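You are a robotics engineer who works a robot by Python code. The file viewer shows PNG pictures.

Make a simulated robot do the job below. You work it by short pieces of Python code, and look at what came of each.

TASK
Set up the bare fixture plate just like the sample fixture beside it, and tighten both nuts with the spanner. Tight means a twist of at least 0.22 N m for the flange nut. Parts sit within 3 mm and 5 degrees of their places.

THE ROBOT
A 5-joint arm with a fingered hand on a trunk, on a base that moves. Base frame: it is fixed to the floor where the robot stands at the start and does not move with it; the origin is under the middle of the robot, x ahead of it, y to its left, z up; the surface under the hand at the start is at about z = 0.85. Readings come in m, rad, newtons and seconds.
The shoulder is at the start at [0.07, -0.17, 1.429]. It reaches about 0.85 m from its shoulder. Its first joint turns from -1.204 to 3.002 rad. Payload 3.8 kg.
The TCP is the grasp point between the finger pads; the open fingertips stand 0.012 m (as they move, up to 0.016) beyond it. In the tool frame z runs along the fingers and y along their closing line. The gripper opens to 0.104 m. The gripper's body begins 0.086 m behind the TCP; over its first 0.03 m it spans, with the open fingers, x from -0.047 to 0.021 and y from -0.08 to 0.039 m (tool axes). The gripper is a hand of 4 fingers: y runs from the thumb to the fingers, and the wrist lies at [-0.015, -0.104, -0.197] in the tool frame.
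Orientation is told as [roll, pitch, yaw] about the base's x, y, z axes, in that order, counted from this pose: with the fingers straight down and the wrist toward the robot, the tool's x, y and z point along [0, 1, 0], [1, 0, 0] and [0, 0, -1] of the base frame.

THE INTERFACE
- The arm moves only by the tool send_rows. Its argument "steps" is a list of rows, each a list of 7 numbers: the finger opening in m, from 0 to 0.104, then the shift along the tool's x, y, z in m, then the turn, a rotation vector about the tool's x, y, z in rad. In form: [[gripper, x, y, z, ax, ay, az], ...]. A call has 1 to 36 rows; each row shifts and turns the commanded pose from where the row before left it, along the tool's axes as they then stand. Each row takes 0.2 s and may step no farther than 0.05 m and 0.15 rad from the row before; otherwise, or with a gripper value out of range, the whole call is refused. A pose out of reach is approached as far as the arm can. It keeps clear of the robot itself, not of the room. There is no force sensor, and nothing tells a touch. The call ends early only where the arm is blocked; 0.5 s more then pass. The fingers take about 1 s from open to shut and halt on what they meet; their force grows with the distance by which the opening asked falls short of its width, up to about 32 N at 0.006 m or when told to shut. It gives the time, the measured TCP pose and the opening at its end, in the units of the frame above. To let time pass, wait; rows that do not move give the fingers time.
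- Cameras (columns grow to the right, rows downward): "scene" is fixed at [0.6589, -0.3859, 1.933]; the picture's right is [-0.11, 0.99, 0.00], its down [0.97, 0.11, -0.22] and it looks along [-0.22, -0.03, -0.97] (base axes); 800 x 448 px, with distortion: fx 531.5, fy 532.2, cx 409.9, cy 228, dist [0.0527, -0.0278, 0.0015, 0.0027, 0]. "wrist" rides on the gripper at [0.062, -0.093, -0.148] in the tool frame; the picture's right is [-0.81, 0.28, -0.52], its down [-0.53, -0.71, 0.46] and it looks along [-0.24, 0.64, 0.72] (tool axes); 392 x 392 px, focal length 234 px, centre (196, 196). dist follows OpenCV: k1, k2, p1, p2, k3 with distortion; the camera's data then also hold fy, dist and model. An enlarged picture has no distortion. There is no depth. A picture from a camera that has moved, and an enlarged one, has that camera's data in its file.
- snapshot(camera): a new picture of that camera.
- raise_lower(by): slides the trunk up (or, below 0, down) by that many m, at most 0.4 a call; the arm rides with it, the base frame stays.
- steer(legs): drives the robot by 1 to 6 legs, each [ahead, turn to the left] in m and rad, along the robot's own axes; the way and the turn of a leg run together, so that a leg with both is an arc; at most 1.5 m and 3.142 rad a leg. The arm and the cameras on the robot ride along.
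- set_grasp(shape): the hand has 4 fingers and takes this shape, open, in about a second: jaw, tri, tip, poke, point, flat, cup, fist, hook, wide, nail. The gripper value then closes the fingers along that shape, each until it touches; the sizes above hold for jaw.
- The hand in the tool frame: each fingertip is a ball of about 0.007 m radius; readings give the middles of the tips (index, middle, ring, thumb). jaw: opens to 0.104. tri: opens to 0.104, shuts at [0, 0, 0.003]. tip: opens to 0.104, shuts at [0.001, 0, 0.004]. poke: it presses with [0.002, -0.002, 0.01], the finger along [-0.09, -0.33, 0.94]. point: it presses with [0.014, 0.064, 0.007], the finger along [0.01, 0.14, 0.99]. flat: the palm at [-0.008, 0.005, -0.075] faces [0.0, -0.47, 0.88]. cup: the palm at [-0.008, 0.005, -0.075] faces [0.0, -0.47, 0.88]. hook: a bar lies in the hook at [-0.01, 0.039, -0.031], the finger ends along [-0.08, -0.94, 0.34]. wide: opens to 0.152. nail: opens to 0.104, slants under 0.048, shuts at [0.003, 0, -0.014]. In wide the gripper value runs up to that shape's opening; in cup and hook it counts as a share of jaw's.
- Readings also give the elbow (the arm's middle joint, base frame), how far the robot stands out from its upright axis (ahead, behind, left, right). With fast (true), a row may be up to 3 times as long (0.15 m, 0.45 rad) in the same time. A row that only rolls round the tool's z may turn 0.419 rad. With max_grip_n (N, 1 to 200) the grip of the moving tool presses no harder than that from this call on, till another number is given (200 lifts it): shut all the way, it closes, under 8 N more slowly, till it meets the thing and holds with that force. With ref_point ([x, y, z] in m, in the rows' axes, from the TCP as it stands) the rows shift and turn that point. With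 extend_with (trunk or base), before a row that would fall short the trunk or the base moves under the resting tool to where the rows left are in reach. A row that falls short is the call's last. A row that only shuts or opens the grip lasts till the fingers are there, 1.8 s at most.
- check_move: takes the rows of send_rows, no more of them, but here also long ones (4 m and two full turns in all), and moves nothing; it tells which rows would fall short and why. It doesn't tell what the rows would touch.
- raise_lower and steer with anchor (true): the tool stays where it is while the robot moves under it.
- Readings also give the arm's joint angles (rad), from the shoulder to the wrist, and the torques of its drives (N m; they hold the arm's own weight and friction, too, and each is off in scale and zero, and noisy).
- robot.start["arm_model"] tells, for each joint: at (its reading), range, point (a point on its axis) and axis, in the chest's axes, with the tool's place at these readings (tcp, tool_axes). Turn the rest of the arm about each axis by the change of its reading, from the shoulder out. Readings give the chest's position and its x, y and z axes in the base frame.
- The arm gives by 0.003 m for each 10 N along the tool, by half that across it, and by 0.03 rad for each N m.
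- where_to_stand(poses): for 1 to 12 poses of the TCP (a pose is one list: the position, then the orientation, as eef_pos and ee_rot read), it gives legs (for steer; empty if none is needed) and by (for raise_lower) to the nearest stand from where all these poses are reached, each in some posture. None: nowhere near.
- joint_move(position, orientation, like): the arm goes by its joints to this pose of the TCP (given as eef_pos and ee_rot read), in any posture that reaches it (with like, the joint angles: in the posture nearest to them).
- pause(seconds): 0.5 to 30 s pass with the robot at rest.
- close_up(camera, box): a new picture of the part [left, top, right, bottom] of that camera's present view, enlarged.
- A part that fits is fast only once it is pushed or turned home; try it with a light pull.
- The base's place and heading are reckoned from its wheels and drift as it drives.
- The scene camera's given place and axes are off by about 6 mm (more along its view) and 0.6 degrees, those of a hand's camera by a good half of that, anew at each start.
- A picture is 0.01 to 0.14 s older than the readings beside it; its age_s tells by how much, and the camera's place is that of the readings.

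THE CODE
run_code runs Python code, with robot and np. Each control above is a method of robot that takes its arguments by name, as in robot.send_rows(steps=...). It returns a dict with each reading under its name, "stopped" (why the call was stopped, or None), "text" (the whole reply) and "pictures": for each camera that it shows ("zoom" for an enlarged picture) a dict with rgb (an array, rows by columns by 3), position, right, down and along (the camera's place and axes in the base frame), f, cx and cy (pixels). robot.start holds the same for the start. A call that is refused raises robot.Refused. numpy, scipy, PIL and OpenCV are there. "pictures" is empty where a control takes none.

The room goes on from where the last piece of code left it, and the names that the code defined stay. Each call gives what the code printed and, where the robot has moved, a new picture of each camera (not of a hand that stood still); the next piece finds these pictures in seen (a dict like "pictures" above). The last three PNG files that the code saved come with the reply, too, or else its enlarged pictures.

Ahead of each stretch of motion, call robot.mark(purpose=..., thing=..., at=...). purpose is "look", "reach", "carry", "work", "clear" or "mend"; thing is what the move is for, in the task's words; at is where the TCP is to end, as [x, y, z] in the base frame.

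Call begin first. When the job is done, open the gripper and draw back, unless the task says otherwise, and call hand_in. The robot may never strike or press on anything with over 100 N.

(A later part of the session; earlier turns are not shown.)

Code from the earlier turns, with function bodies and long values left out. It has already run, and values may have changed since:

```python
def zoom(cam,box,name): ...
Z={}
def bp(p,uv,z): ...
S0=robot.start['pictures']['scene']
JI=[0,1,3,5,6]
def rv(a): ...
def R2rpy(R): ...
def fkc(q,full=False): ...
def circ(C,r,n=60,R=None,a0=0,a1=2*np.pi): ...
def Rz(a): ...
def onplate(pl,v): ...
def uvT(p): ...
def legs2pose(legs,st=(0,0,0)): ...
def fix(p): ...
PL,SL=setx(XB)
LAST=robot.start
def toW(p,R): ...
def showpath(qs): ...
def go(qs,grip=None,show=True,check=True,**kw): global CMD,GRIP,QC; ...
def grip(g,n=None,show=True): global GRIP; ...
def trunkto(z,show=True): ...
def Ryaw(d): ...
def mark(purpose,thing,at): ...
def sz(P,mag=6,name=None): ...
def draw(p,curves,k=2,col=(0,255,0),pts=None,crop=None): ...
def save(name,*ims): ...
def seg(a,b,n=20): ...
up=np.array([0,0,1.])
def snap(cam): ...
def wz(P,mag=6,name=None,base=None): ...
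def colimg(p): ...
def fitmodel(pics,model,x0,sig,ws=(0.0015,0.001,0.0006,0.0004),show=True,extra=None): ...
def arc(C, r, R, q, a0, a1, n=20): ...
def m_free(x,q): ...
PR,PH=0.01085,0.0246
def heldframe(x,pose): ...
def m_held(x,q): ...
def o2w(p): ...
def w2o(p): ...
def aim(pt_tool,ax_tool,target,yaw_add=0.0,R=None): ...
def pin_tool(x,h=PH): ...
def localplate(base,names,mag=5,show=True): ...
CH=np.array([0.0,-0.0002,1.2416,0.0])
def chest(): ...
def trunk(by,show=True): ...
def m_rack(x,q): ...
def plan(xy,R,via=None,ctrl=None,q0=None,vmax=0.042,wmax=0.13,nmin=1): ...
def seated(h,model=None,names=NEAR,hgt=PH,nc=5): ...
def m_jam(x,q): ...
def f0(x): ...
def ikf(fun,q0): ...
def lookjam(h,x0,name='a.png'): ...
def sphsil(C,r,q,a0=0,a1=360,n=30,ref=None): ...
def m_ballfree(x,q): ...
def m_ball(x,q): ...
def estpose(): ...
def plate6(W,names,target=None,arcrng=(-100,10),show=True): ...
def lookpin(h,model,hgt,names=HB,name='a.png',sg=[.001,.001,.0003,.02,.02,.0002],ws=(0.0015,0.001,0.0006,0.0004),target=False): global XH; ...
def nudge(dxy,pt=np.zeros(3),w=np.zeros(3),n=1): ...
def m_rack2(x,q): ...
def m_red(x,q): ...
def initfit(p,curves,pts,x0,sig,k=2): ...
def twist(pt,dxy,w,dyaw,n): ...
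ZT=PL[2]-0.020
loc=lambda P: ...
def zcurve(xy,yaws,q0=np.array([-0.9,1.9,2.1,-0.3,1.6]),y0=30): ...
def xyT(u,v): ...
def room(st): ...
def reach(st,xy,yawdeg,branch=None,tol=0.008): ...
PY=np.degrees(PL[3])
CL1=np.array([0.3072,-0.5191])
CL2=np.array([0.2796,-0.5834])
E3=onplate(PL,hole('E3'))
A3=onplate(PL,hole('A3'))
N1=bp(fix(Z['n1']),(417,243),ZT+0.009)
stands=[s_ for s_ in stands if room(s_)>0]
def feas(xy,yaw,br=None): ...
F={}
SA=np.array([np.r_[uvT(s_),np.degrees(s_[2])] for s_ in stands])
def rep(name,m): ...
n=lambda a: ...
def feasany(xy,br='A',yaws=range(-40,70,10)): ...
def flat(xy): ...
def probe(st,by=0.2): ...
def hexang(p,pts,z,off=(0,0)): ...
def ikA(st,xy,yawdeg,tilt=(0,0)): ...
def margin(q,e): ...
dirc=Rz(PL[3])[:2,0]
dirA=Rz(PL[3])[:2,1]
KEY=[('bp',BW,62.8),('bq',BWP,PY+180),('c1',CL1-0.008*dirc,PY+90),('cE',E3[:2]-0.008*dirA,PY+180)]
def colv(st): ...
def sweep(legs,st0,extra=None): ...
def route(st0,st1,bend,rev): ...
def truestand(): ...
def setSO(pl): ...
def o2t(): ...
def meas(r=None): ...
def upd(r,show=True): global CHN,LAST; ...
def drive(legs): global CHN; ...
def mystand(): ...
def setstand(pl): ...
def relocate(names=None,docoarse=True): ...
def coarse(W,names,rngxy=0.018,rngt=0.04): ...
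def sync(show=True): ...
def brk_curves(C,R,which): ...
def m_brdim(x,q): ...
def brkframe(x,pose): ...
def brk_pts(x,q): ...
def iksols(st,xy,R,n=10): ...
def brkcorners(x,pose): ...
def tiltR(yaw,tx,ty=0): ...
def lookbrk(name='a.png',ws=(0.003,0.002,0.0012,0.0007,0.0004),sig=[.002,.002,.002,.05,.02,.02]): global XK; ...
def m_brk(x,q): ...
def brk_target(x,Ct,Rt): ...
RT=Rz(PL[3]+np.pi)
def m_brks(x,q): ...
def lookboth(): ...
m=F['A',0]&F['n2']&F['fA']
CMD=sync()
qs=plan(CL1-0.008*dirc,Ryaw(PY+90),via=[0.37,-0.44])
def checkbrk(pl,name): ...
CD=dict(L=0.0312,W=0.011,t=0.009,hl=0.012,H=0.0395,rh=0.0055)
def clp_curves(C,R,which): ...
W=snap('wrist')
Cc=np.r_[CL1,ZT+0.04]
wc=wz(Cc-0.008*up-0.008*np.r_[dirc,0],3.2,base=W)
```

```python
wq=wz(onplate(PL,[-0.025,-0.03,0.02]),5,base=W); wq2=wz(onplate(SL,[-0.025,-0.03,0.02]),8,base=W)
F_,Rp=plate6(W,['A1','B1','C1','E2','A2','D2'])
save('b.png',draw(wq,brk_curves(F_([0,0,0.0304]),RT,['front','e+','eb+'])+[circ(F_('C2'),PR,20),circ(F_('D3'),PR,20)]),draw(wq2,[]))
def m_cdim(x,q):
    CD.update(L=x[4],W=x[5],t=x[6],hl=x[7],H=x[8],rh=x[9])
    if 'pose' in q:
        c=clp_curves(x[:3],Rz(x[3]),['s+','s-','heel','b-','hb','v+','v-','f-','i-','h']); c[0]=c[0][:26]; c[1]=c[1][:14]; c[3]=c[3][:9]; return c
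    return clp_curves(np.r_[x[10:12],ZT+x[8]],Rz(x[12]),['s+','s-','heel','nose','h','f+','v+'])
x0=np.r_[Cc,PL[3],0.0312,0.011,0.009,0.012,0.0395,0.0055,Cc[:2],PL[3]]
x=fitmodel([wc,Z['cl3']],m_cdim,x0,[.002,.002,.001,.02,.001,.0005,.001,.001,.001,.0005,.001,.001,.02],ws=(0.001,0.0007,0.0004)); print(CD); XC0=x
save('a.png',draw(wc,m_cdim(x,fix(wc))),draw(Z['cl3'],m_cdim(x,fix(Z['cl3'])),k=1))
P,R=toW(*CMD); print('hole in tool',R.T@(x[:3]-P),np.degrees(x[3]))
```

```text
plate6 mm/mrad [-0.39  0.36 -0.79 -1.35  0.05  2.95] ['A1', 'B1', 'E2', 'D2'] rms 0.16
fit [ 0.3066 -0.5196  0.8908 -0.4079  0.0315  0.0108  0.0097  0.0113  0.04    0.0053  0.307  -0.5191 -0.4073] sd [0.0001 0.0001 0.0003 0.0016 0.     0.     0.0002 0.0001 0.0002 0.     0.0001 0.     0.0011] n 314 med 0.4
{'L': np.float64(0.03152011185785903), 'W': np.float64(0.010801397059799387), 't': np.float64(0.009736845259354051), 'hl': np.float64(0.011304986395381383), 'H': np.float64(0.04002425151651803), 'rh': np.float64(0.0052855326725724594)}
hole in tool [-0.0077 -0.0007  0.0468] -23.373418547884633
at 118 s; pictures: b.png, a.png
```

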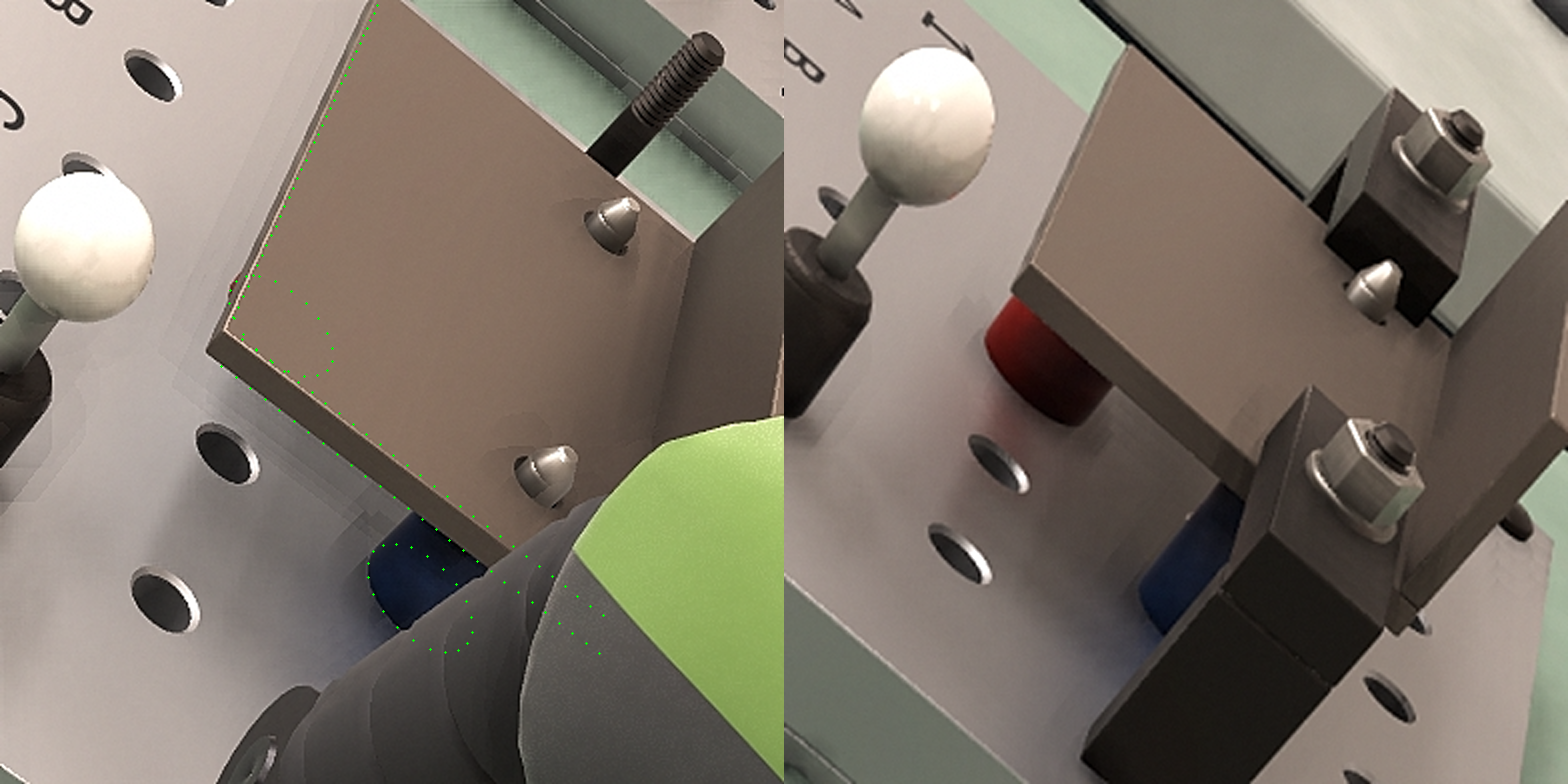

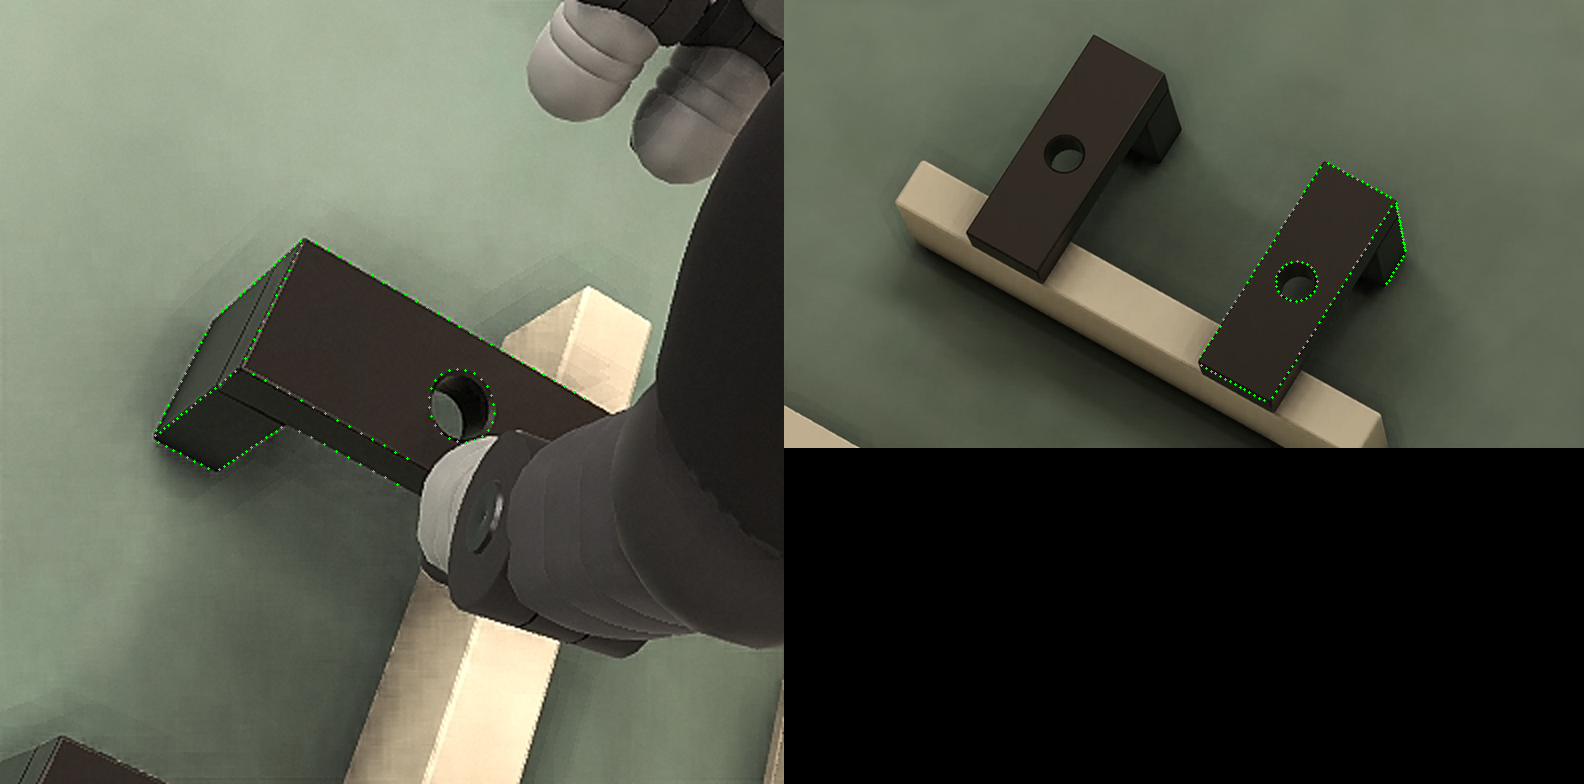

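```python
trunkto(0.8893); grip(0.0,20)
mark('carry','first clamp',[*(E3[:2]-0.008*dirA),PL[2]+0.0393])
r=trunk(0.045); print(r['fingertips'])
RC0=np.array([[-1,0,0],[0,1,0],[0,0,-1.]])   # clamp axes in the tool frame
def clpframe(x,pose):
    P,R=pose; return P+R@x[:3],R@rv(x[3:6])@RC0
def m_clp(x,q):
    C,R=clpframe(x,q['pose']); c=clp_curves(C,R,['s+','s-','heel','b-','hb','v+','v-','f-','i-']); c[0]=c[0][:11]; c[1]=c[1][:9]; c[3]=c[3][:4]; return c
XL=np.array([-0.0077,-0.0007,-0.0015,0,0,0])
def lookclp(name='a.png',ws=(0.002,0.0012,0.0007,0.0004),sig=[.002,.002,.0007,.05,.05,.03]):
    global XL
    W=snap('wrist'); P,R=toW(*CMD); w=wz(P+R@[0.008,0,0.012],3.3,base=W)
    XL=fitmodel([w],m_clp,XL,sig,ws=ws); C,R=clpframe(XL,w['pose']); print('in hand deg',np.degrees(XL[3:]).round(2),'normal',R[:,2],'yaw',np.degrees(np.arctan2(R[1,0],R[0,0])).round(2),'C',C)
    save(name,draw(w,m_clp(XL,fix(w))+clp_curves(C,R,['h']))); return C,R,W,w
C,R,W,w=lookclp()
```

```text
t 119.4 stop None pos [ 0.3013 -0.5135  0.89  ] rpy [ 0.06 -0.06 66.87] open 0.0447 err mm [1.5 2.5 0.7] deg [0.08 0.03 0.17] tq [-2.91  4.84  3.09  0.65  0.03]
t 121.3 stop None pos [ 0.3002 -0.5134  0.8893] rpy [ 0.06 -0.06 66.75] open 0.0155 err mm [0.3 2.5 0. ] deg [0.08 0.03 0.06] tq [-2.55  4.96  3.59  0.63  0.08]
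   tips [[0.008, 0.0141, 0.0045], [-0.0096, 0.0147, 0.004], [-0.0248, -0.0068, -0.062], [-0.0008, -0.0173, 0.0038]]
t 122.3 stop None pos [ 0.3008 -0.515   0.9353] rpy [ 0.06 -0.06 66.75] open 0.0154 err mm [0.9 0.9 1. ] deg [0.08 0.03 0.06] tq [-1.97  5.33  3.47  0.73  0.09]
[[0.0098, 0.0147, 0.004], [-0.0093, 0.0145, 0.0042], [-0.0247, -0.0052, -0.0661], [-0.0002, -0.0157, 0.0037]]
fit [-0.0076 -0.0023 -0.0015  0.0095 -0.0093  0.0044] sd [0.0001 0.0002 0.0003 0.0022 0.0015 0.0026] n 115 med 0.49
in hand deg [ 0.54 -0.53  0.25] normal [-0.0042  0.0111  0.9999] yaw -23.5 C [ 0.3062 -0.5208  0.9361]
at 122 s; pictures: scene, wrist, a.png
```

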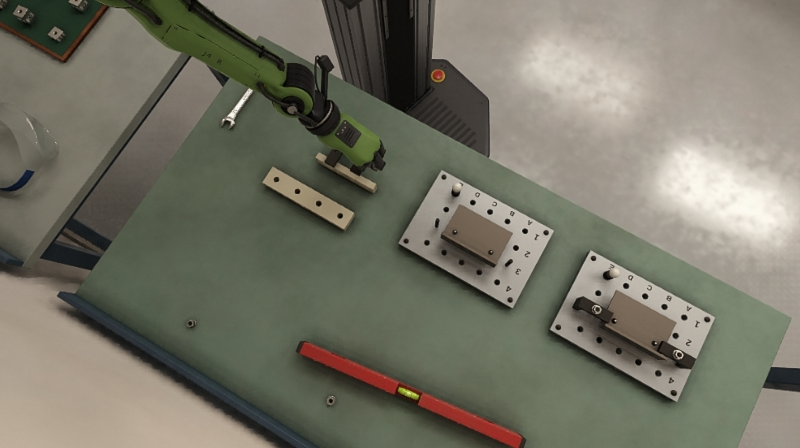

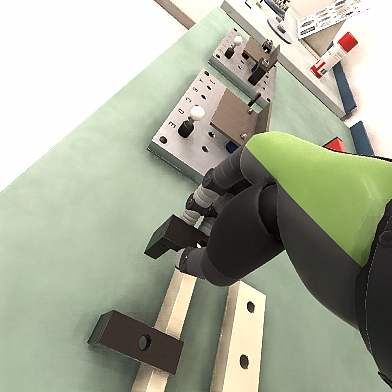

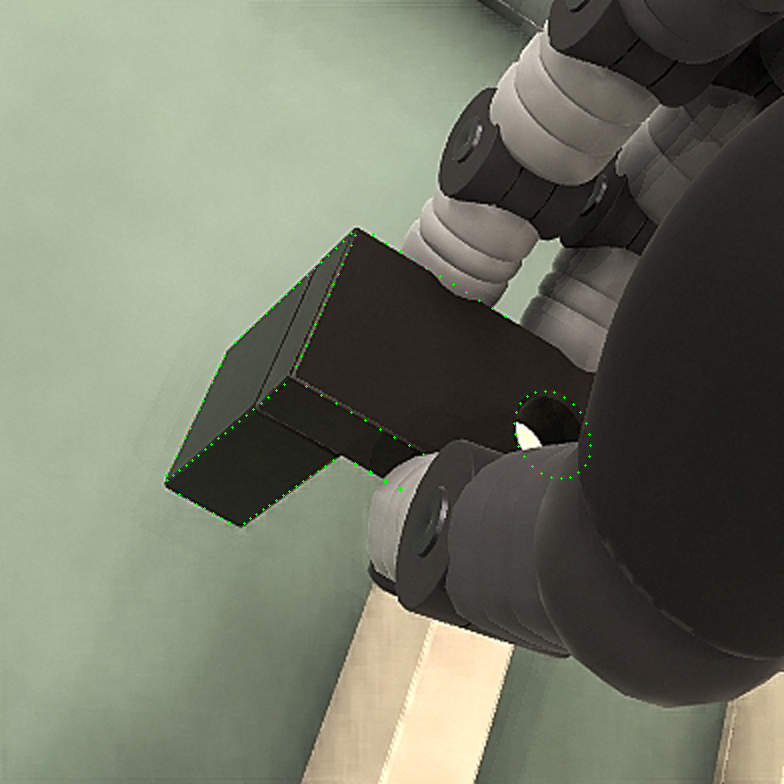

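```python
def clp_target(x,Ct,Rt):
    R=Rt@(rv(x[3:6])@RC0).T; return Ct-R@x[:3],R
RCE=Rz(PL[3]+np.pi/2)
Pt,Rt_=clp_target(XL,E3,RCE); qs=plan(Pt[:2],Rt_,via=[0.36,-0.45]); showpath(qs[::2]+qs[-1:])
go(qs)
OUT=['A1','B1','C1','D1','A2','E2','A4','B4','C4','D4','E4']
C,R,W,w=lookclp(); F_,Rp=plate6(W,OUT); print('hole - stud',(C-0.0097*R[:,2]-F_('E3'))*1e3)
```

```text
[ 0.303 -0.513  0.939] [ 0.  -0.  68.6] [-1.07  0.99  2.04 -0.25  0.74]
   [ 0.315 -0.503  0.956] [ 0.1 -0.  76.7] [-1.09  1.16  2.05 -0.19  0.78]
   [ 0.332 -0.485  0.976] [ 0.2 -0.  89.1] [-1.11  1.38  2.03 -0.07  0.81]
   [ 0.351 -0.463  0.996] [  0.3  -0.1 104. ] [-1.12  1.62  1.98  0.09  0.82]
   [ 0.369 -0.437  1.02 ] [  0.4  -0.2 119.7] [-1.11  1.85  1.92  0.28  0.79]
   [ 0.384 -0.41   1.046] [  0.5  -0.3 134.6] [-1.1   2.04  1.85  0.47  0.75]
   [ 0.395 -0.387  1.072] [  0.5  -0.5 146.9] [-1.08  2.2   1.79  0.63  0.7 ]
   [ 0.401 -0.371  1.092] [  0.5  -0.5 155. ] [-1.06  2.29  1.74  0.73  0.66]
   [ 0.403 -0.367  1.096] [  0.5  -0.5 156.9] [-1.06  2.32  1.73  0.76  0.65]
t 125.8 stop None pos [ 0.404  -0.3652  1.0983] rpy [  0.57  -0.23 156.82] open 0.0154 err mm [1.2 1.9 1.8] deg [-0.16 -0.27 -0.12] tq [11.78  5.39 -0.7   0.64  0.15]
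fit [-0.0077 -0.0018 -0.0007  0.015  -0.0143  0.0111] sd [0.0001 0.0002 0.0004 0.0026 0.0015 0.0024] n 116 med 0.47
in hand deg [ 0.86 -0.82  0.64] normal [-0.0118  0.0005  0.9999] yaw 66.19 C [ 0.4079 -0.3602  1.0977]
plate6 mm/mrad [ 1.49  1.13 -0.32 -0.83  0.26  3.1 ] ['D1', 'A2', 'E2', 'A4', 'B4', 'C4', 'D4', 'E4'] rms 0.23
hole - stud [ -1.6073  -0.1608 218.4272]
at 126 s; pictures: scene, wrist, a.png
```

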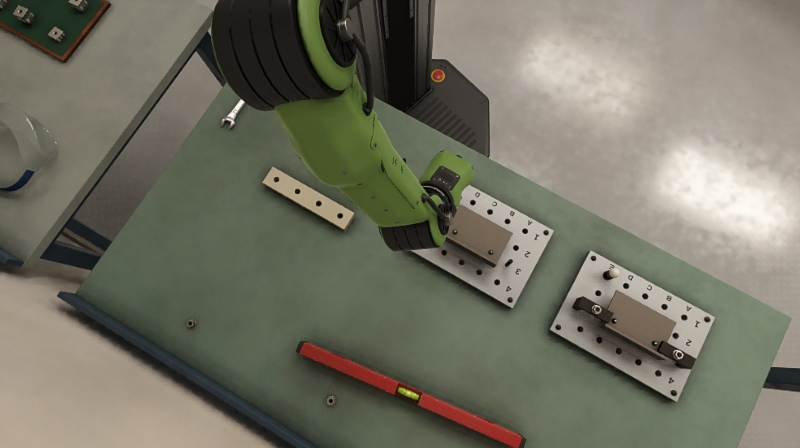

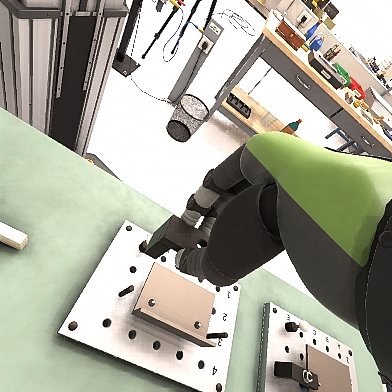

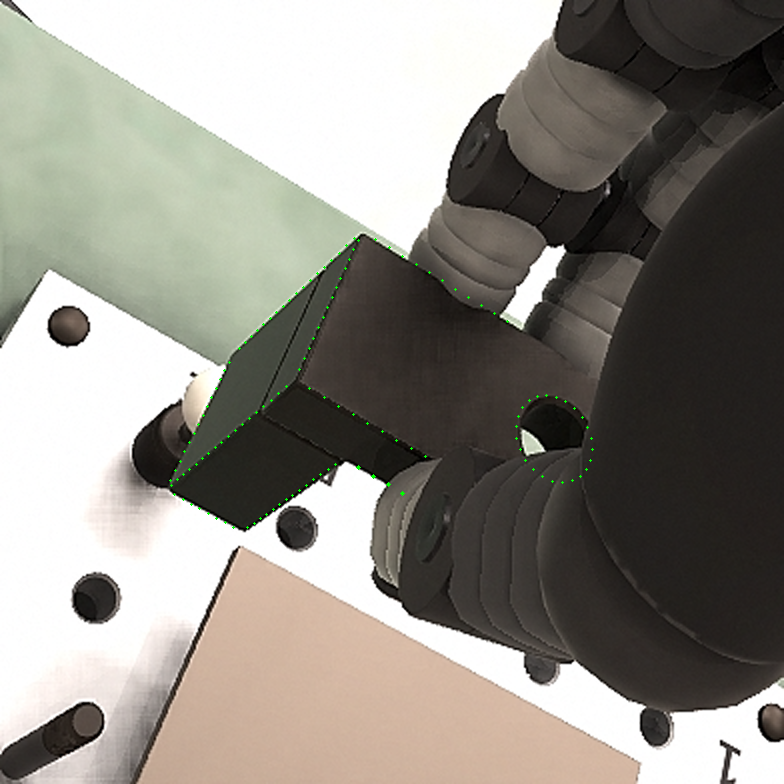

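```python
def clp_pt(): return XL[:3]+rv(XL[3:6])@RC0@[0,0,-0.0097]
d=C-0.0097*R[:,2]-F_('E3')
dz=nudge(-d,clp_pt(),np.cross(R[:,2],up)+[0,0,np.radians(0.5)],n=2); trunk(0.054-d[2]-dz)
C,R,W,w=lookclp(); F_,Rp=plate6(W,OUT); d=C-0.0097*R[:,2]-F_('E3'); print('hole - stud',d*1e3)
save('b.png',draw(w,[circ(F_('E3'),0.004,16),circ(F_('E3')+0.03*up,0.004,16)]))
```

```text
t 126.7 stop None pos [ 0.4053 -0.3677  1.1014] rpy [  0.52  -1.15 157.4 ] open 0.0154 err mm [ 0.8 -0.7  1.3] deg [ 0.22 -0.13 -0.05] tq [11.55  4.51 -0.9   0.83  0.12]
t 128.9 stop None pos [ 0.4063 -0.3662  0.9325] rpy [  0.86  -1.15 157.4 ] open 0.0154 err mm [1.7 0.9 0.4] deg [-0.1   0.   -0.04] tq [11.53  4.98 -1.28  0.72  0.05]
fit [-0.0078 -0.0015 -0.0003  0.0176 -0.0151  0.0106] sd [0.0001 0.0002 0.0003 0.0024 0.0014 0.0024] n 115 med 0.52
in hand deg [ 1.01 -0.87  0.61] normal [ 0.0022 -0.001   1.    ] yaw 66.8 C [ 0.4095 -0.3601  0.9324]
plate6 mm/mrad [ 0.81  1.25 -0.17 -0.1   0.06  1.94] ['A4', 'B4', 'C4', 'D4', 'E4'] rms 0.15
hole - stud [ 0.6408 -0.2381 53.0303]
at 129 s; pictures: scene, wrist, a.png, b.png
```

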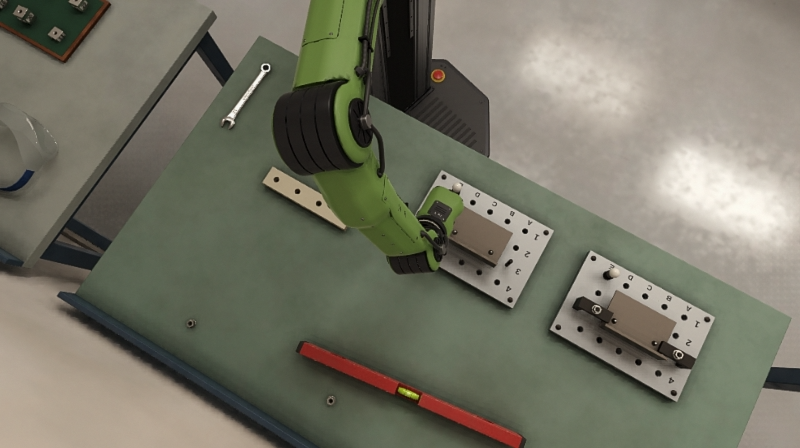

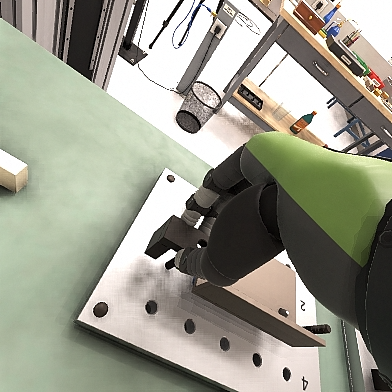

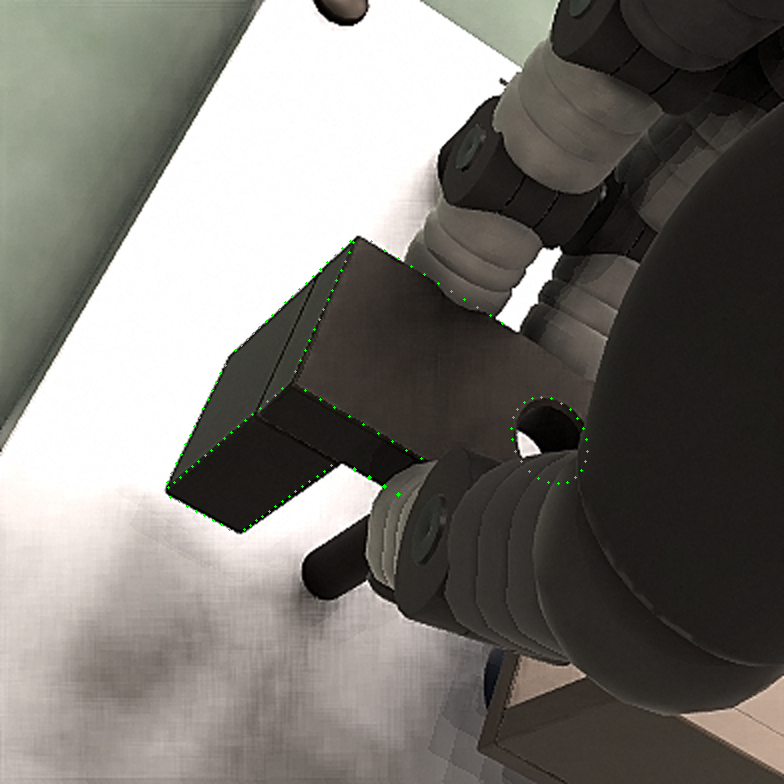

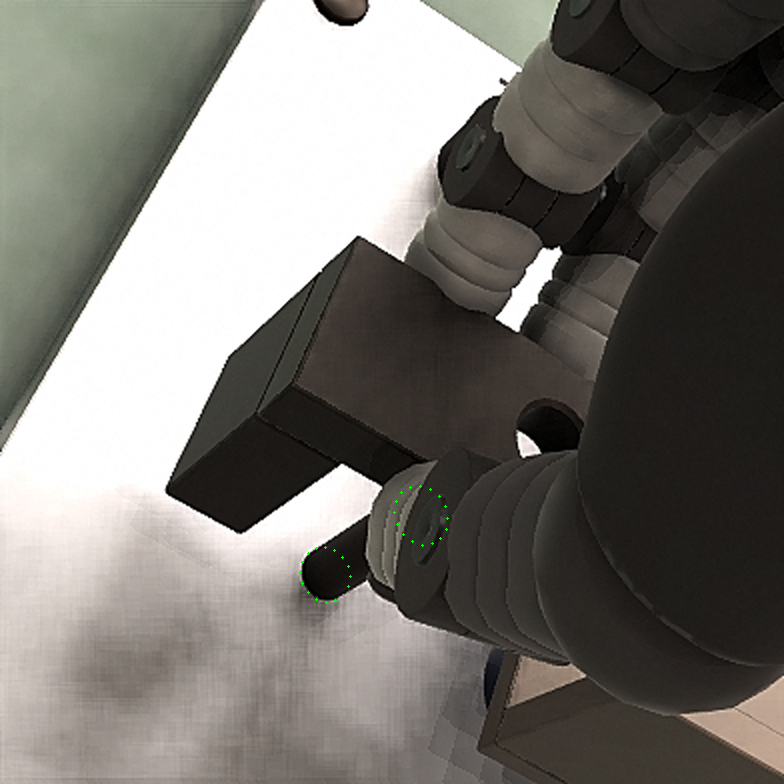

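```python
dz=nudge(-d,clp_pt()); t0=np.array(LAST['joint torques'])[JI]; trunk(0.046-d[2]-dz)
C,R,W,w=lookclp(); F_,Rp=plate6(W,OUT); d=C-0.0097*R[:,2]-F_('E3'); print('hole - stud',d*1e3)
if d[2]<0.0478 and R[2,2]>0.999:
    trunk(0.0298-d[2])
    C,R,W,w=lookclp(name='b.png'); F_,Rp=plate6(W,OUT); d=C-0.0097*R[:,2]-F_('E3'); print('hole - stud',d*1e3)
```

```text
t 129.4 stop None pos [ 0.4058 -0.3662  0.9338] rpy [  0.86  -0.97 157.51] open 0.0154 err mm [1.9 0.6 1.6] deg [-0.16 -0.16  0.07] tq [11.92  5.61 -1.02  0.69  0.13]
t 130.2 stop None pos [ 0.4063 -0.3661  0.9265] rpy [  0.8   -1.09 157.51] open 0.0154 err mm [2.4 0.7 1.4] deg [-0.07 -0.07  0.07] tq [11.25  5.52 -1.25  0.71  0.05]
fit [-0.0079 -0.0016 -0.0002  0.0181 -0.0139  0.0118] sd [0.0001 0.0002 0.0003 0.0023 0.0015 0.0024] n 116 med 0.38
in hand deg [ 1.03 -0.79  0.68] normal [ 0.0009 -0.0001  1.    ] yaw 66.84 C [ 0.4091 -0.3599  0.9256]
plate6 mm/mrad [ 1.05  1.73 -0.61 -0.05  0.07  4.36] ['A4', 'B4', 'C4', 'D4', 'E4'] rms 0.19
hole - stud [-0.1808 -0.4527 46.6771]
t 131.1 stop None pos [ 0.4059 -0.3652  0.9096] rpy [  0.8   -1.09 157.51] open 0.0155 err mm [2.  1.6 1.4] deg [-0.07 -0.07  0.07] tq [10.84  4.69 -1.05  0.63  0.05]
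fit [-0.0078 -0.0015 -0.0003  0.0203 -0.0159  0.0114] sd [0.0001 0.0002 0.0003 0.0024 0.0014 0.0023] n 116 med 0.39
in hand deg [ 1.16 -0.91  0.65] normal [-0.002  -0.0012  1.    ] yaw 66.86 C [ 0.4089 -0.3596  0.9087]
plate6 mm/mrad [ 1.02  1.66 -0.78 -0.12  0.11  3.72] ['A4', 'B4', 'C4', 'D4', 'E4'] rms 0.16
hole - stud [-0.2851 -0.0948 30.0268]
at 131 s; pictures: scene, wrist, a.png, b.png
```

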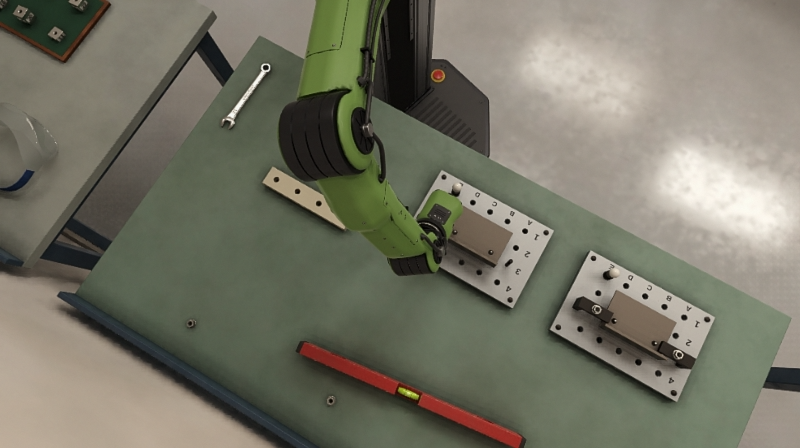

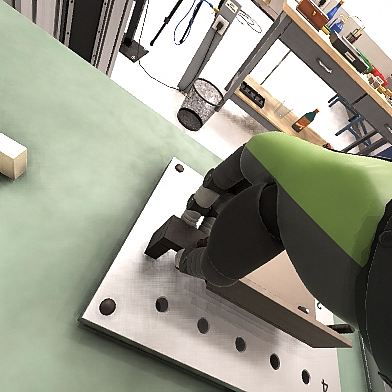

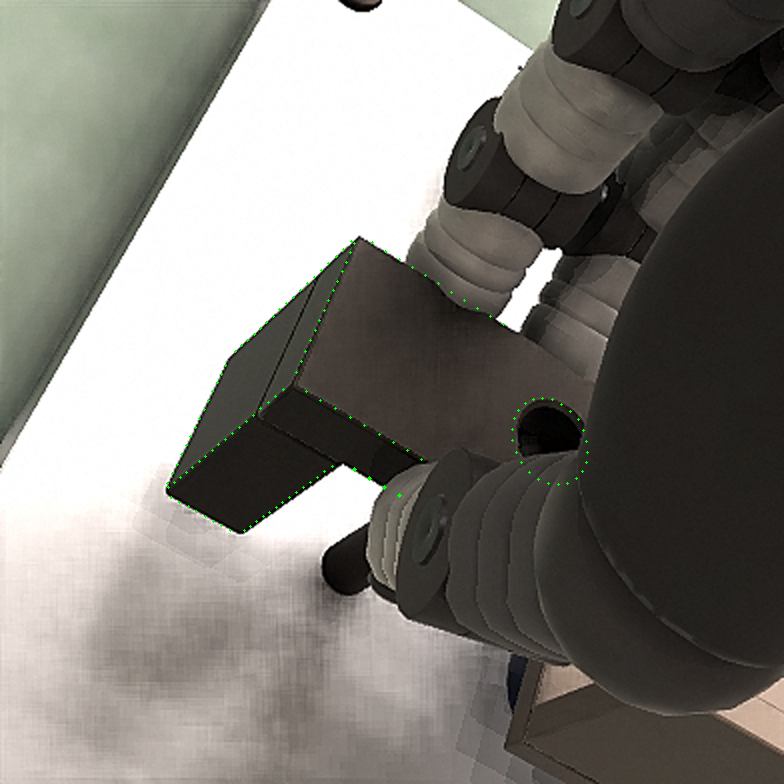

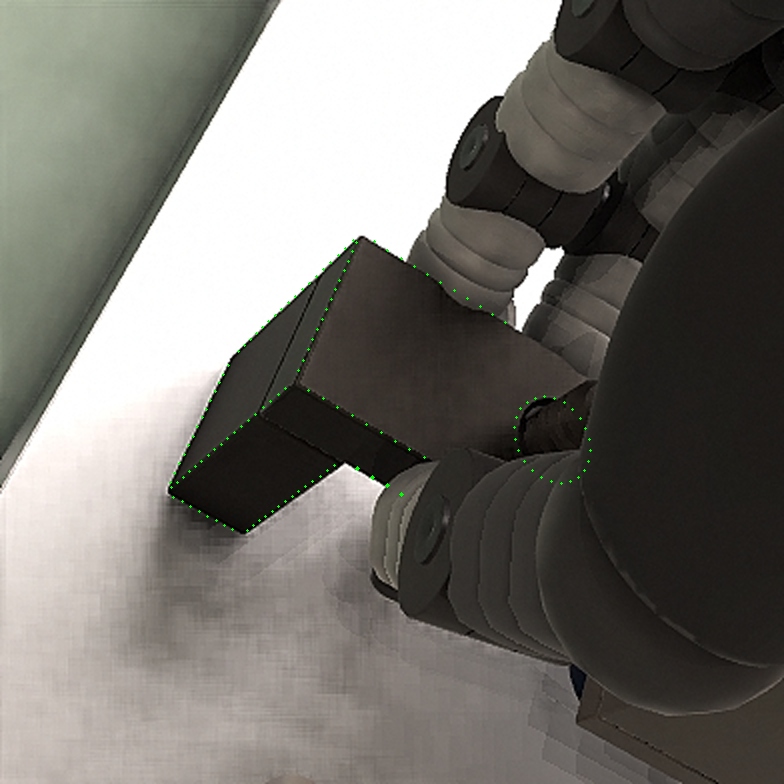

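```python
mark('clear','first clamp',toW(*CMD)[0]+[0,0,0.06])
grip(0.036)
qs=plan(N1,Ryaw(37.4),via=[0.56,-0.56]); ps=np.array([toW(*fkc(q))[0] for q in qs]); by=max(0.06,0.915-ps[:,2].min()); print(by,(ps[:,2]+by).round(3))
trunk(by)
mark('reach','first flange nut',[N1[0],N1[1],0.861])
r=upd(robot.set_grasp(shape='tip')); GRIP=0.104; print(r['fingertips'])
CMD=sync()
r=go(qs,0.03); print(r['fingertips'])
W=snap('wrist'); wn=wz(N1-0.004*up,8,base=W)
save('a.png',draw(wn,[circ(N1,0.0075,6,Rz(np.radians(7.4))),circ(N1-0.0077*up,0.009,20)]))
sz(E3+0.04*up,8,'b.png');
```

```text
t 132.4 stop None pos [ 0.4059 -0.3654  0.9095] rpy [  0.8   -1.09 157.51] open 0.0358 err mm [1.9 1.4 1.3] deg [-0.07 -0.07  0.07] tq [10.92  5.04 -1.08  0.61  0.07]
   tips [[0.0093, 0.0253, 0.0045], [-0.0085, 0.0249, 0.0036], [-0.0253, -0.0068, -0.0566], [0.0001, -0.026, 0.0025]]
0.06 [0.964 0.958 0.952 0.945 0.938 0.933 0.927 0.923 0.92  0.917 0.916 0.916 0.918 0.923 0.93  0.94  0.954 0.97  0.988 1.005 1.018]
t 133.7 stop None pos [ 0.4056 -0.3669  0.9689] rpy [  0.8   -1.09 157.51] open 0.0356 err mm [ 1.6 -0.1  0.7] deg [-0.07 -0.07  0.07] tq [11.46  5.43 -1.07  0.72  0.12]
t 134.6 stop None pos [ 0.4057 -0.3667  0.9692] rpy [  0.8   -1.09 157.51] open 0.0993 err mm [1.8 0.1 1. ] deg [-0.07 -0.07  0.07] tq [10.58  4.57 -1.26  0.62  0.04]
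[[0.0015, 0.0583, 0.0024], [-0.0088, -0.004, -0.0448], [-0.0253, -0.0068, -0.0566], [0.0004, -0.0593, 0.0025]]
sync d mm [ 1.93 -0.11  0.45] deg [-0.025 -0.106  0.009] [1. 1. 1.]
t 139.3 stop None pos [ 0.6556 -0.8254  1.0197] rpy [-0.11 -0.23 37.36] open 0.0285 err mm [-1.7 -2.1  1.3] deg [ 0.05 -0.25 -0.04] tq [ 0.18 12.42 -3.73 -0.1   0.05]
[[0.0009, 0.0216, 0.0043], [-0.0094, -0.0038, -0.0465], [-0.0246, -0.0064, -0.0553], [0.0002, -0.0219, 0.0036]]
at 139 s; pictures: scene, wrist, a.png, b.png
```

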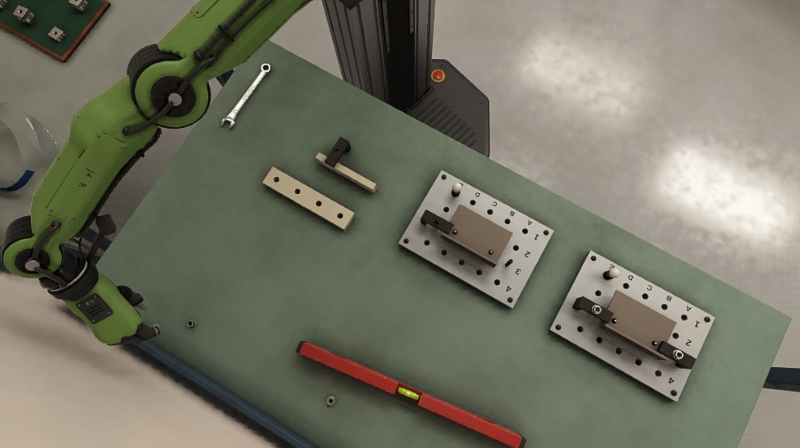

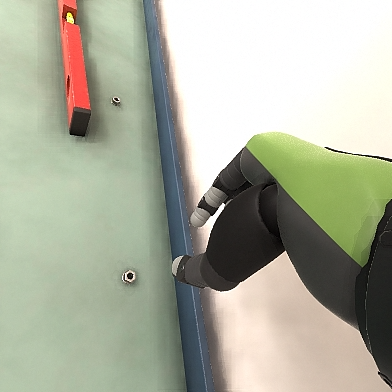

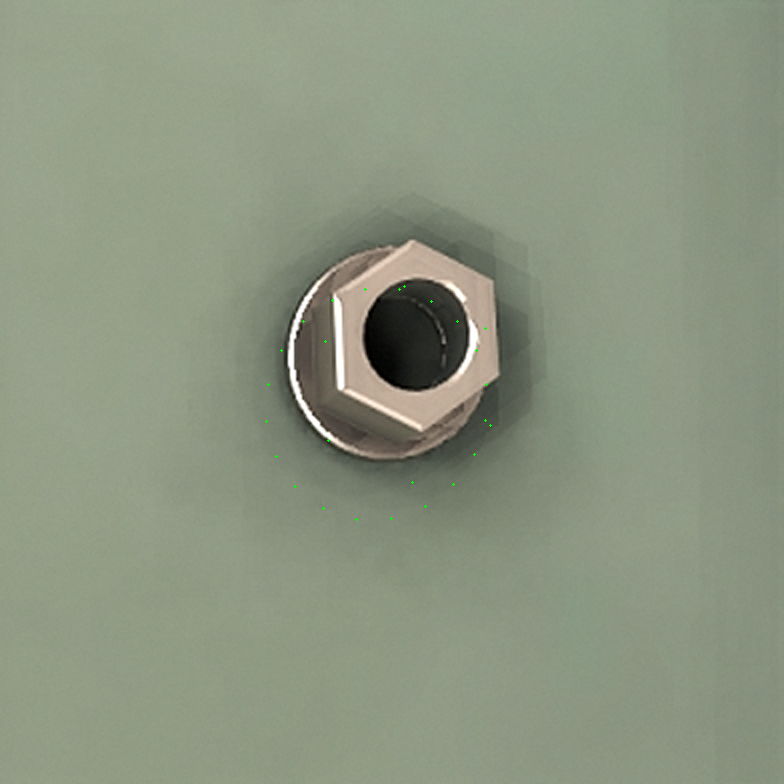

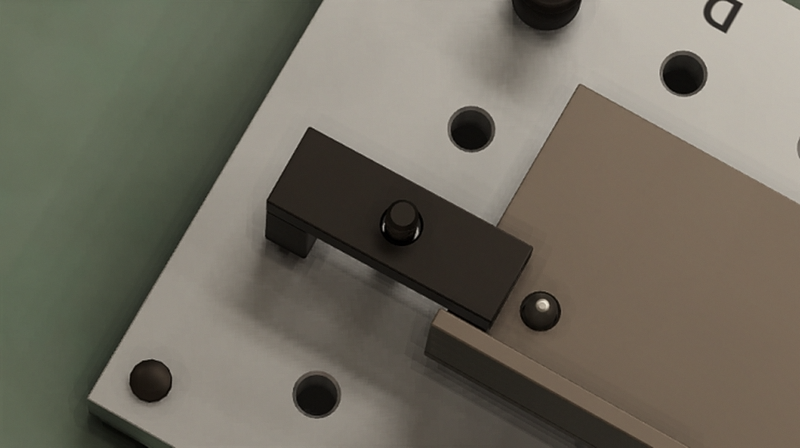

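```python
ND=dict(rv=0.0074,h=0.0088,rf=0.0085,hf=0.0012,rb=0.0042)
def nut_curves(C,R,q,top=range(6),bore=(-180,180),fl=(-70,70)):
    # C: middle of the top face; x axis of R through a corner
    V=circ(C,ND['rv'],6,R); out=[seg(V[i],V[(i+1)%6],10)[1:-1] for i in top]
    if bore: out.append(arc(C,ND['rb'],R,q,*bore,24))
    if fl: out.append(arc(C-(ND['h']-0.0004)*R[:,2],ND['rf'],R,q,*fl,20))
    return out
c,ang,rr=hexang(wn,(np.array([(413,239),(495,281),(499,378),(420,433),(338,389),(333,292)])+0.5)/2-0.5,ZT+0.0088); print(c,ang,rr,c-N1)
def m_ndim(x,q):
    ND.update(rv=x[4],h=x[5],rf=x[6],rb=x[7]); 
    if 'pose' in q: return nut_curves(np.r_[x[:2],ZT+x[5]+x[2]],Rz(x[3]),q)
    return nut_curves(np.r_[x[8:10],ZT+x[5]],Rz(x[10]),q)
x=fitmodel([wn,Z['n1']],m_ndim,np.r_[c[:2],0,np.radians(ang),0.0074,0.0088,0.0085,0.0042,N1[:2],np.radians(7.4)],[.001,.001,.001,.03,.0004,.001,.0005,.0005,.001,.001,.03],ws=(0.0008,0.0005,0.0003)); print(ND,np.degrees(x[[3,10]])); XN=x
save('a.png',draw(wn,m_ndim(x,fix(wn))),draw(Z['n1'],m_ndim(x,fix(Z['n1'])),k=1))
q=fix(W); print('lip base',[uvT(p_).round(3) for p_ in bp(q,[(143,10),(183,385)],ZT)])
for h in(0.03,0.05,0.08): print(h,'wrist top',[uvT(p_).round(3) for p_ in bp(q,[(153,10),(208,385)],ZT+h)],'scene top',[uvT(p_).round(3) for p_ in bp(fix(S0),[(60,295),(295,445)],ZT+h)])
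print('nut',uvT(c)); zoom('wrist',[120,200,250,330],'b.png');
```

```text
[ 0.6596 -0.8203  0.8586] 7.058555488814511 0.00754524349112148 [ 0.0023  0.003  -0.0002]
fit [ 0.66   -0.8202  0.0005  0.1344  0.0075  0.0074  0.0083  0.0043  0.6573 -0.824   0.1333] sd [0.0003 0.     0.0007 0.0099 0.     0.0002 0.0001 0.     0.     0.0001 0.0099] n 195 med 0.12
{'rv': np.float64(0.007536917469042781), 'h': np.float64(0.007409537769851686), 'rf': np.float64(0.00826406588358273), 'hf': 0.0012, 'rb': np.float64(0.0043092919080876205)} [7.7034 7.6376]
lip base [array([0.24 , 0.663]), array([-0.617,  0.667])]
0.03 wrist top [array([0.196, 0.677]), array([-0.618,  0.683])] scene top [array([-0.733,  0.68 ]), array([-0.188,  0.68 ])]
0.05 wrist top [array([0.145, 0.665]), array([-0.613,  0.671])] scene top [array([-0.721,  0.675]), array([-0.186,  0.675])]
0.08 wrist top [array([0.067, 0.647]), array([-0.605,  0.652])] scene top [array([-0.702,  0.667]), array([-0.183,  0.667])]
nut [-0.4877  0.6034]
at 139 s; pictures: a.png, b.png
```

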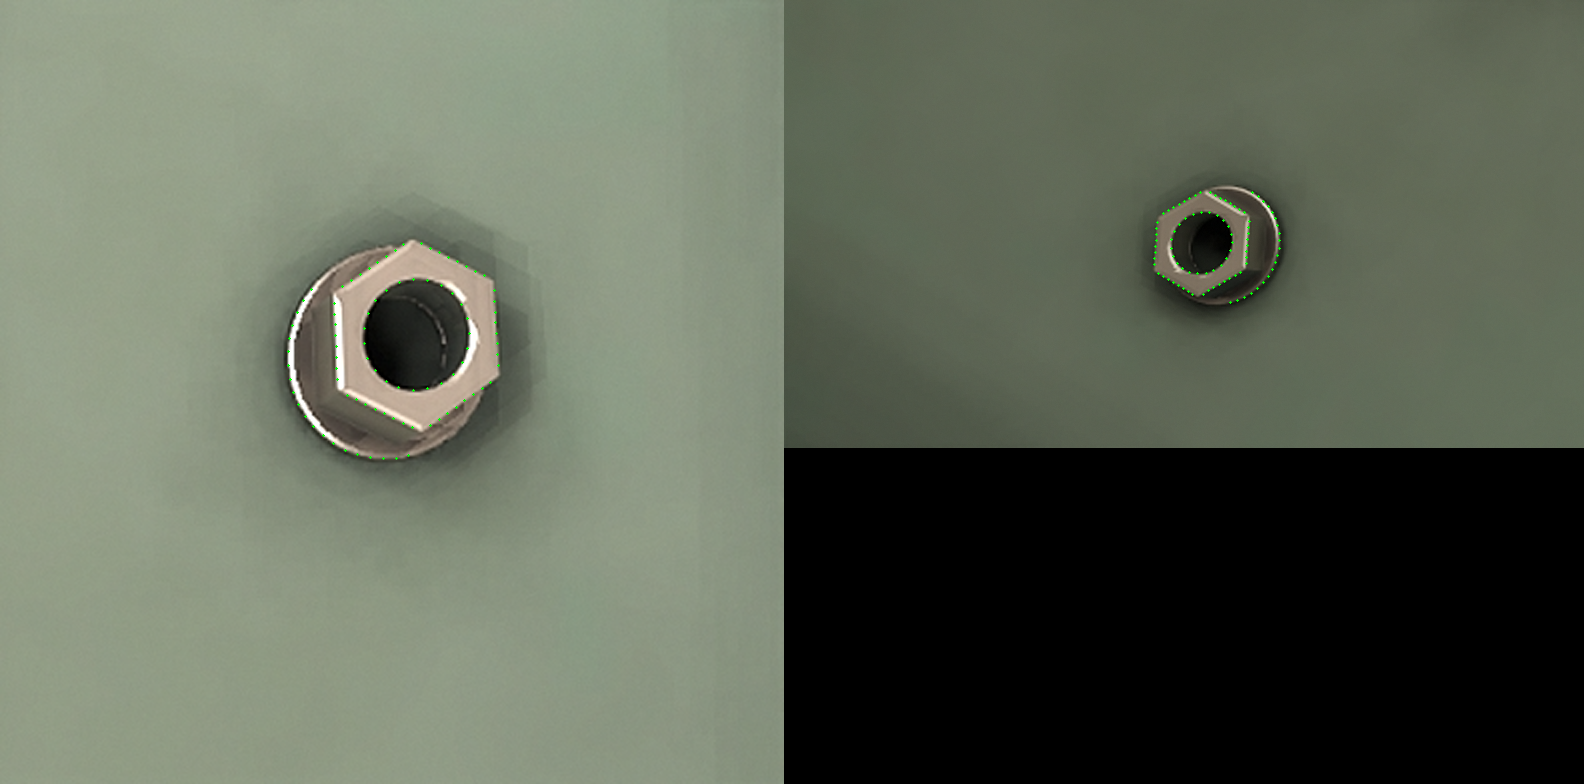

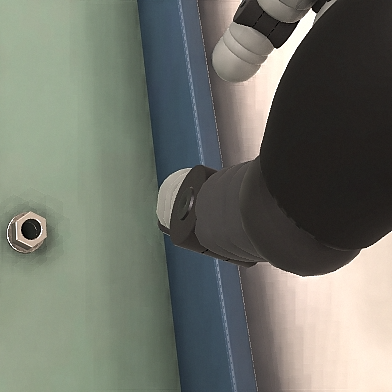

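```python
ND.update(h=0.0078,rv=0.00753,rf=0.00827,rb=0.0043)
PINCH=np.array([0.0006,0.0,0.004])
P,R=estpose(); d=np.r_[XN[:2],0]-(P+R@PINCH); print(d)
dz=nudge(d,PINCH,np.array([0,0,np.radians(0.3)]),n=2)
trunkto(ZT+0.0145)
def looknut(C0,ang,name='a.png',mag=7,top=range(6),sz_=0.0007,ws=(0.002,0.0012,0.0006,0.0003),**kw):
    W=snap('wrist'); w=wz(C0-0.003*up,mag,base=W); m=lambda x,q:nut_curves(x[:3],Rz(x[3]),q,top,**kw)
    x=fitmodel([w],m,np.r_[C0,ang],[.002,.002,sz_,.05],ws=ws); P,R=w['pose']
    print('nut top in tool mm',(R.T@(x[:3]-P)*1e3).round(2),'angle',np.degrees(x[3]).round(1),'hand yaw',np.degrees(R2rpy(R)[2]).round(1))
    save(name,draw(w,m(x,fix(w)))); return x,w
xn,w=looknut(np.r_[XN[:2],ZT+0.0078],XN[3]); print(LAST['fingertips'])
```

```text
[ 0.0035  0.0033 -1.0148]
t 140.1 stop None pos [ 0.6609 -0.8201  1.0229] rpy [-0.06 -0.11 37.65] open 0.0285 err mm [ 0.1 -0.  -1.7] deg [ 0.02 -0.13 -0.05] tq [ 0.17 12.13 -3.78 -0.09  0.09]
t 142.5 stop None pos [ 0.661  -0.821   0.8641] rpy [-0.11 -0.23 37.48] open 0.0285 err mm [ 0.2 -0.9 -0.2] deg [ 0.05 -0.25 -0.22] tq [ 0.73 11.41 -3.77 -0.11  0.03]
fit [ 0.6611 -0.8199  0.8563  0.1405] sd [0.0003 0.     0.0004 0.0141] n 96 med 0.5
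nut top in tool mm [0.21 0.38 7.91] angle 8.1 hand yaw 37.5
[[0.0009, 0.0216, 0.0043], [-0.0094, -0.0038, -0.0465], [-0.0246, -0.0064, -0.0553], [0.0002, -0.0219, 0.0036]]
at 142 s; pictures: scene, wrist, a.png
```

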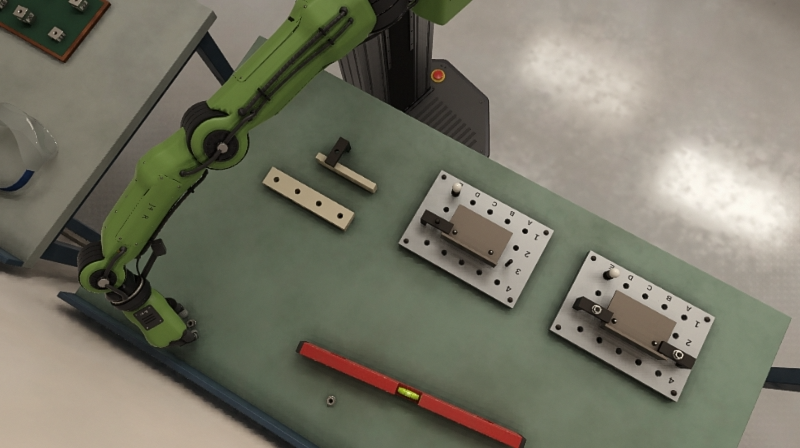

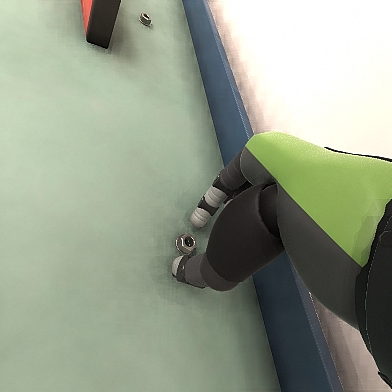

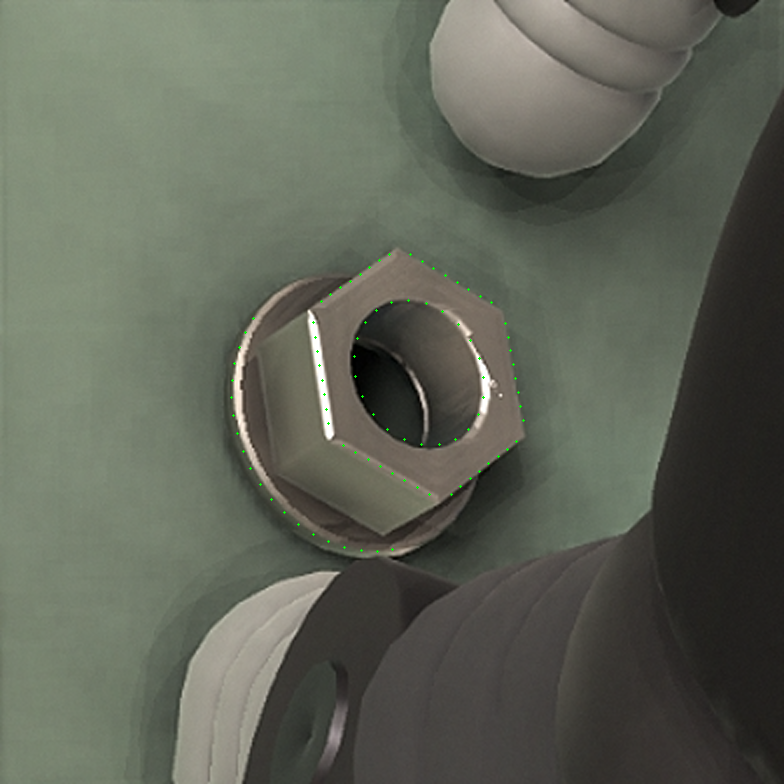

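```python
trunk(-0.0042)
r=grip(0.0,7)
mark('carry','first flange nut',[E3[0],E3[1],PL[2]+0.051+0.011])
r=trunk(0.03); print(r['fingertips'])
P,R=estpose(); W=snap('wrist'); w=wz(P+R@[0,0,0.006],8,base=W); save('a.png',draw(w,[]))
```

```text
t 143.1 stop None pos [ 0.6606 -0.8209  0.8618] rpy [-0.11 -0.23 37.48] open 0.0286 err mm [-0.2 -0.9  1.7] deg [ 0.05 -0.25 -0.22] tq [-0.26 10.47 -2.95 -0.14  0.  ]
t 143.8 stop None pos [ 0.6597 -0.822   0.8634] rpy [-0.11 -0.11 37.48] open 0.0117 err mm [-1.2 -2.   3.3] deg [-0.02 -0.16 -0.22] tq [ 0.22 11.38 -2.78 -0.09  0.07]
   tips [[-0.0004, 0.0147, 0.0049], [-0.0094, -0.0038, -0.0465], [-0.0246, -0.0064, -0.0553], [-0.0004, -0.0167, 0.0039]]
t 144.9 stop None pos [ 0.6615 -0.8204  0.8886] rpy [ 0.06  0.   37.65] open 0.0 err mm [ 0.6 -0.4 -1.5] deg [ 0.05  0.04 -0.05] tq [ 0.73 12.   -4.27  0.07  0.09]
[[0.0018, 0.0062, 0.0042], [-0.0085, -0.0033, -0.0477], [-0.025, -0.0071, -0.0557], [0.0001, -0.0076, 0.0025]]
at 145 s; pictures: scene, wrist, a.png
```

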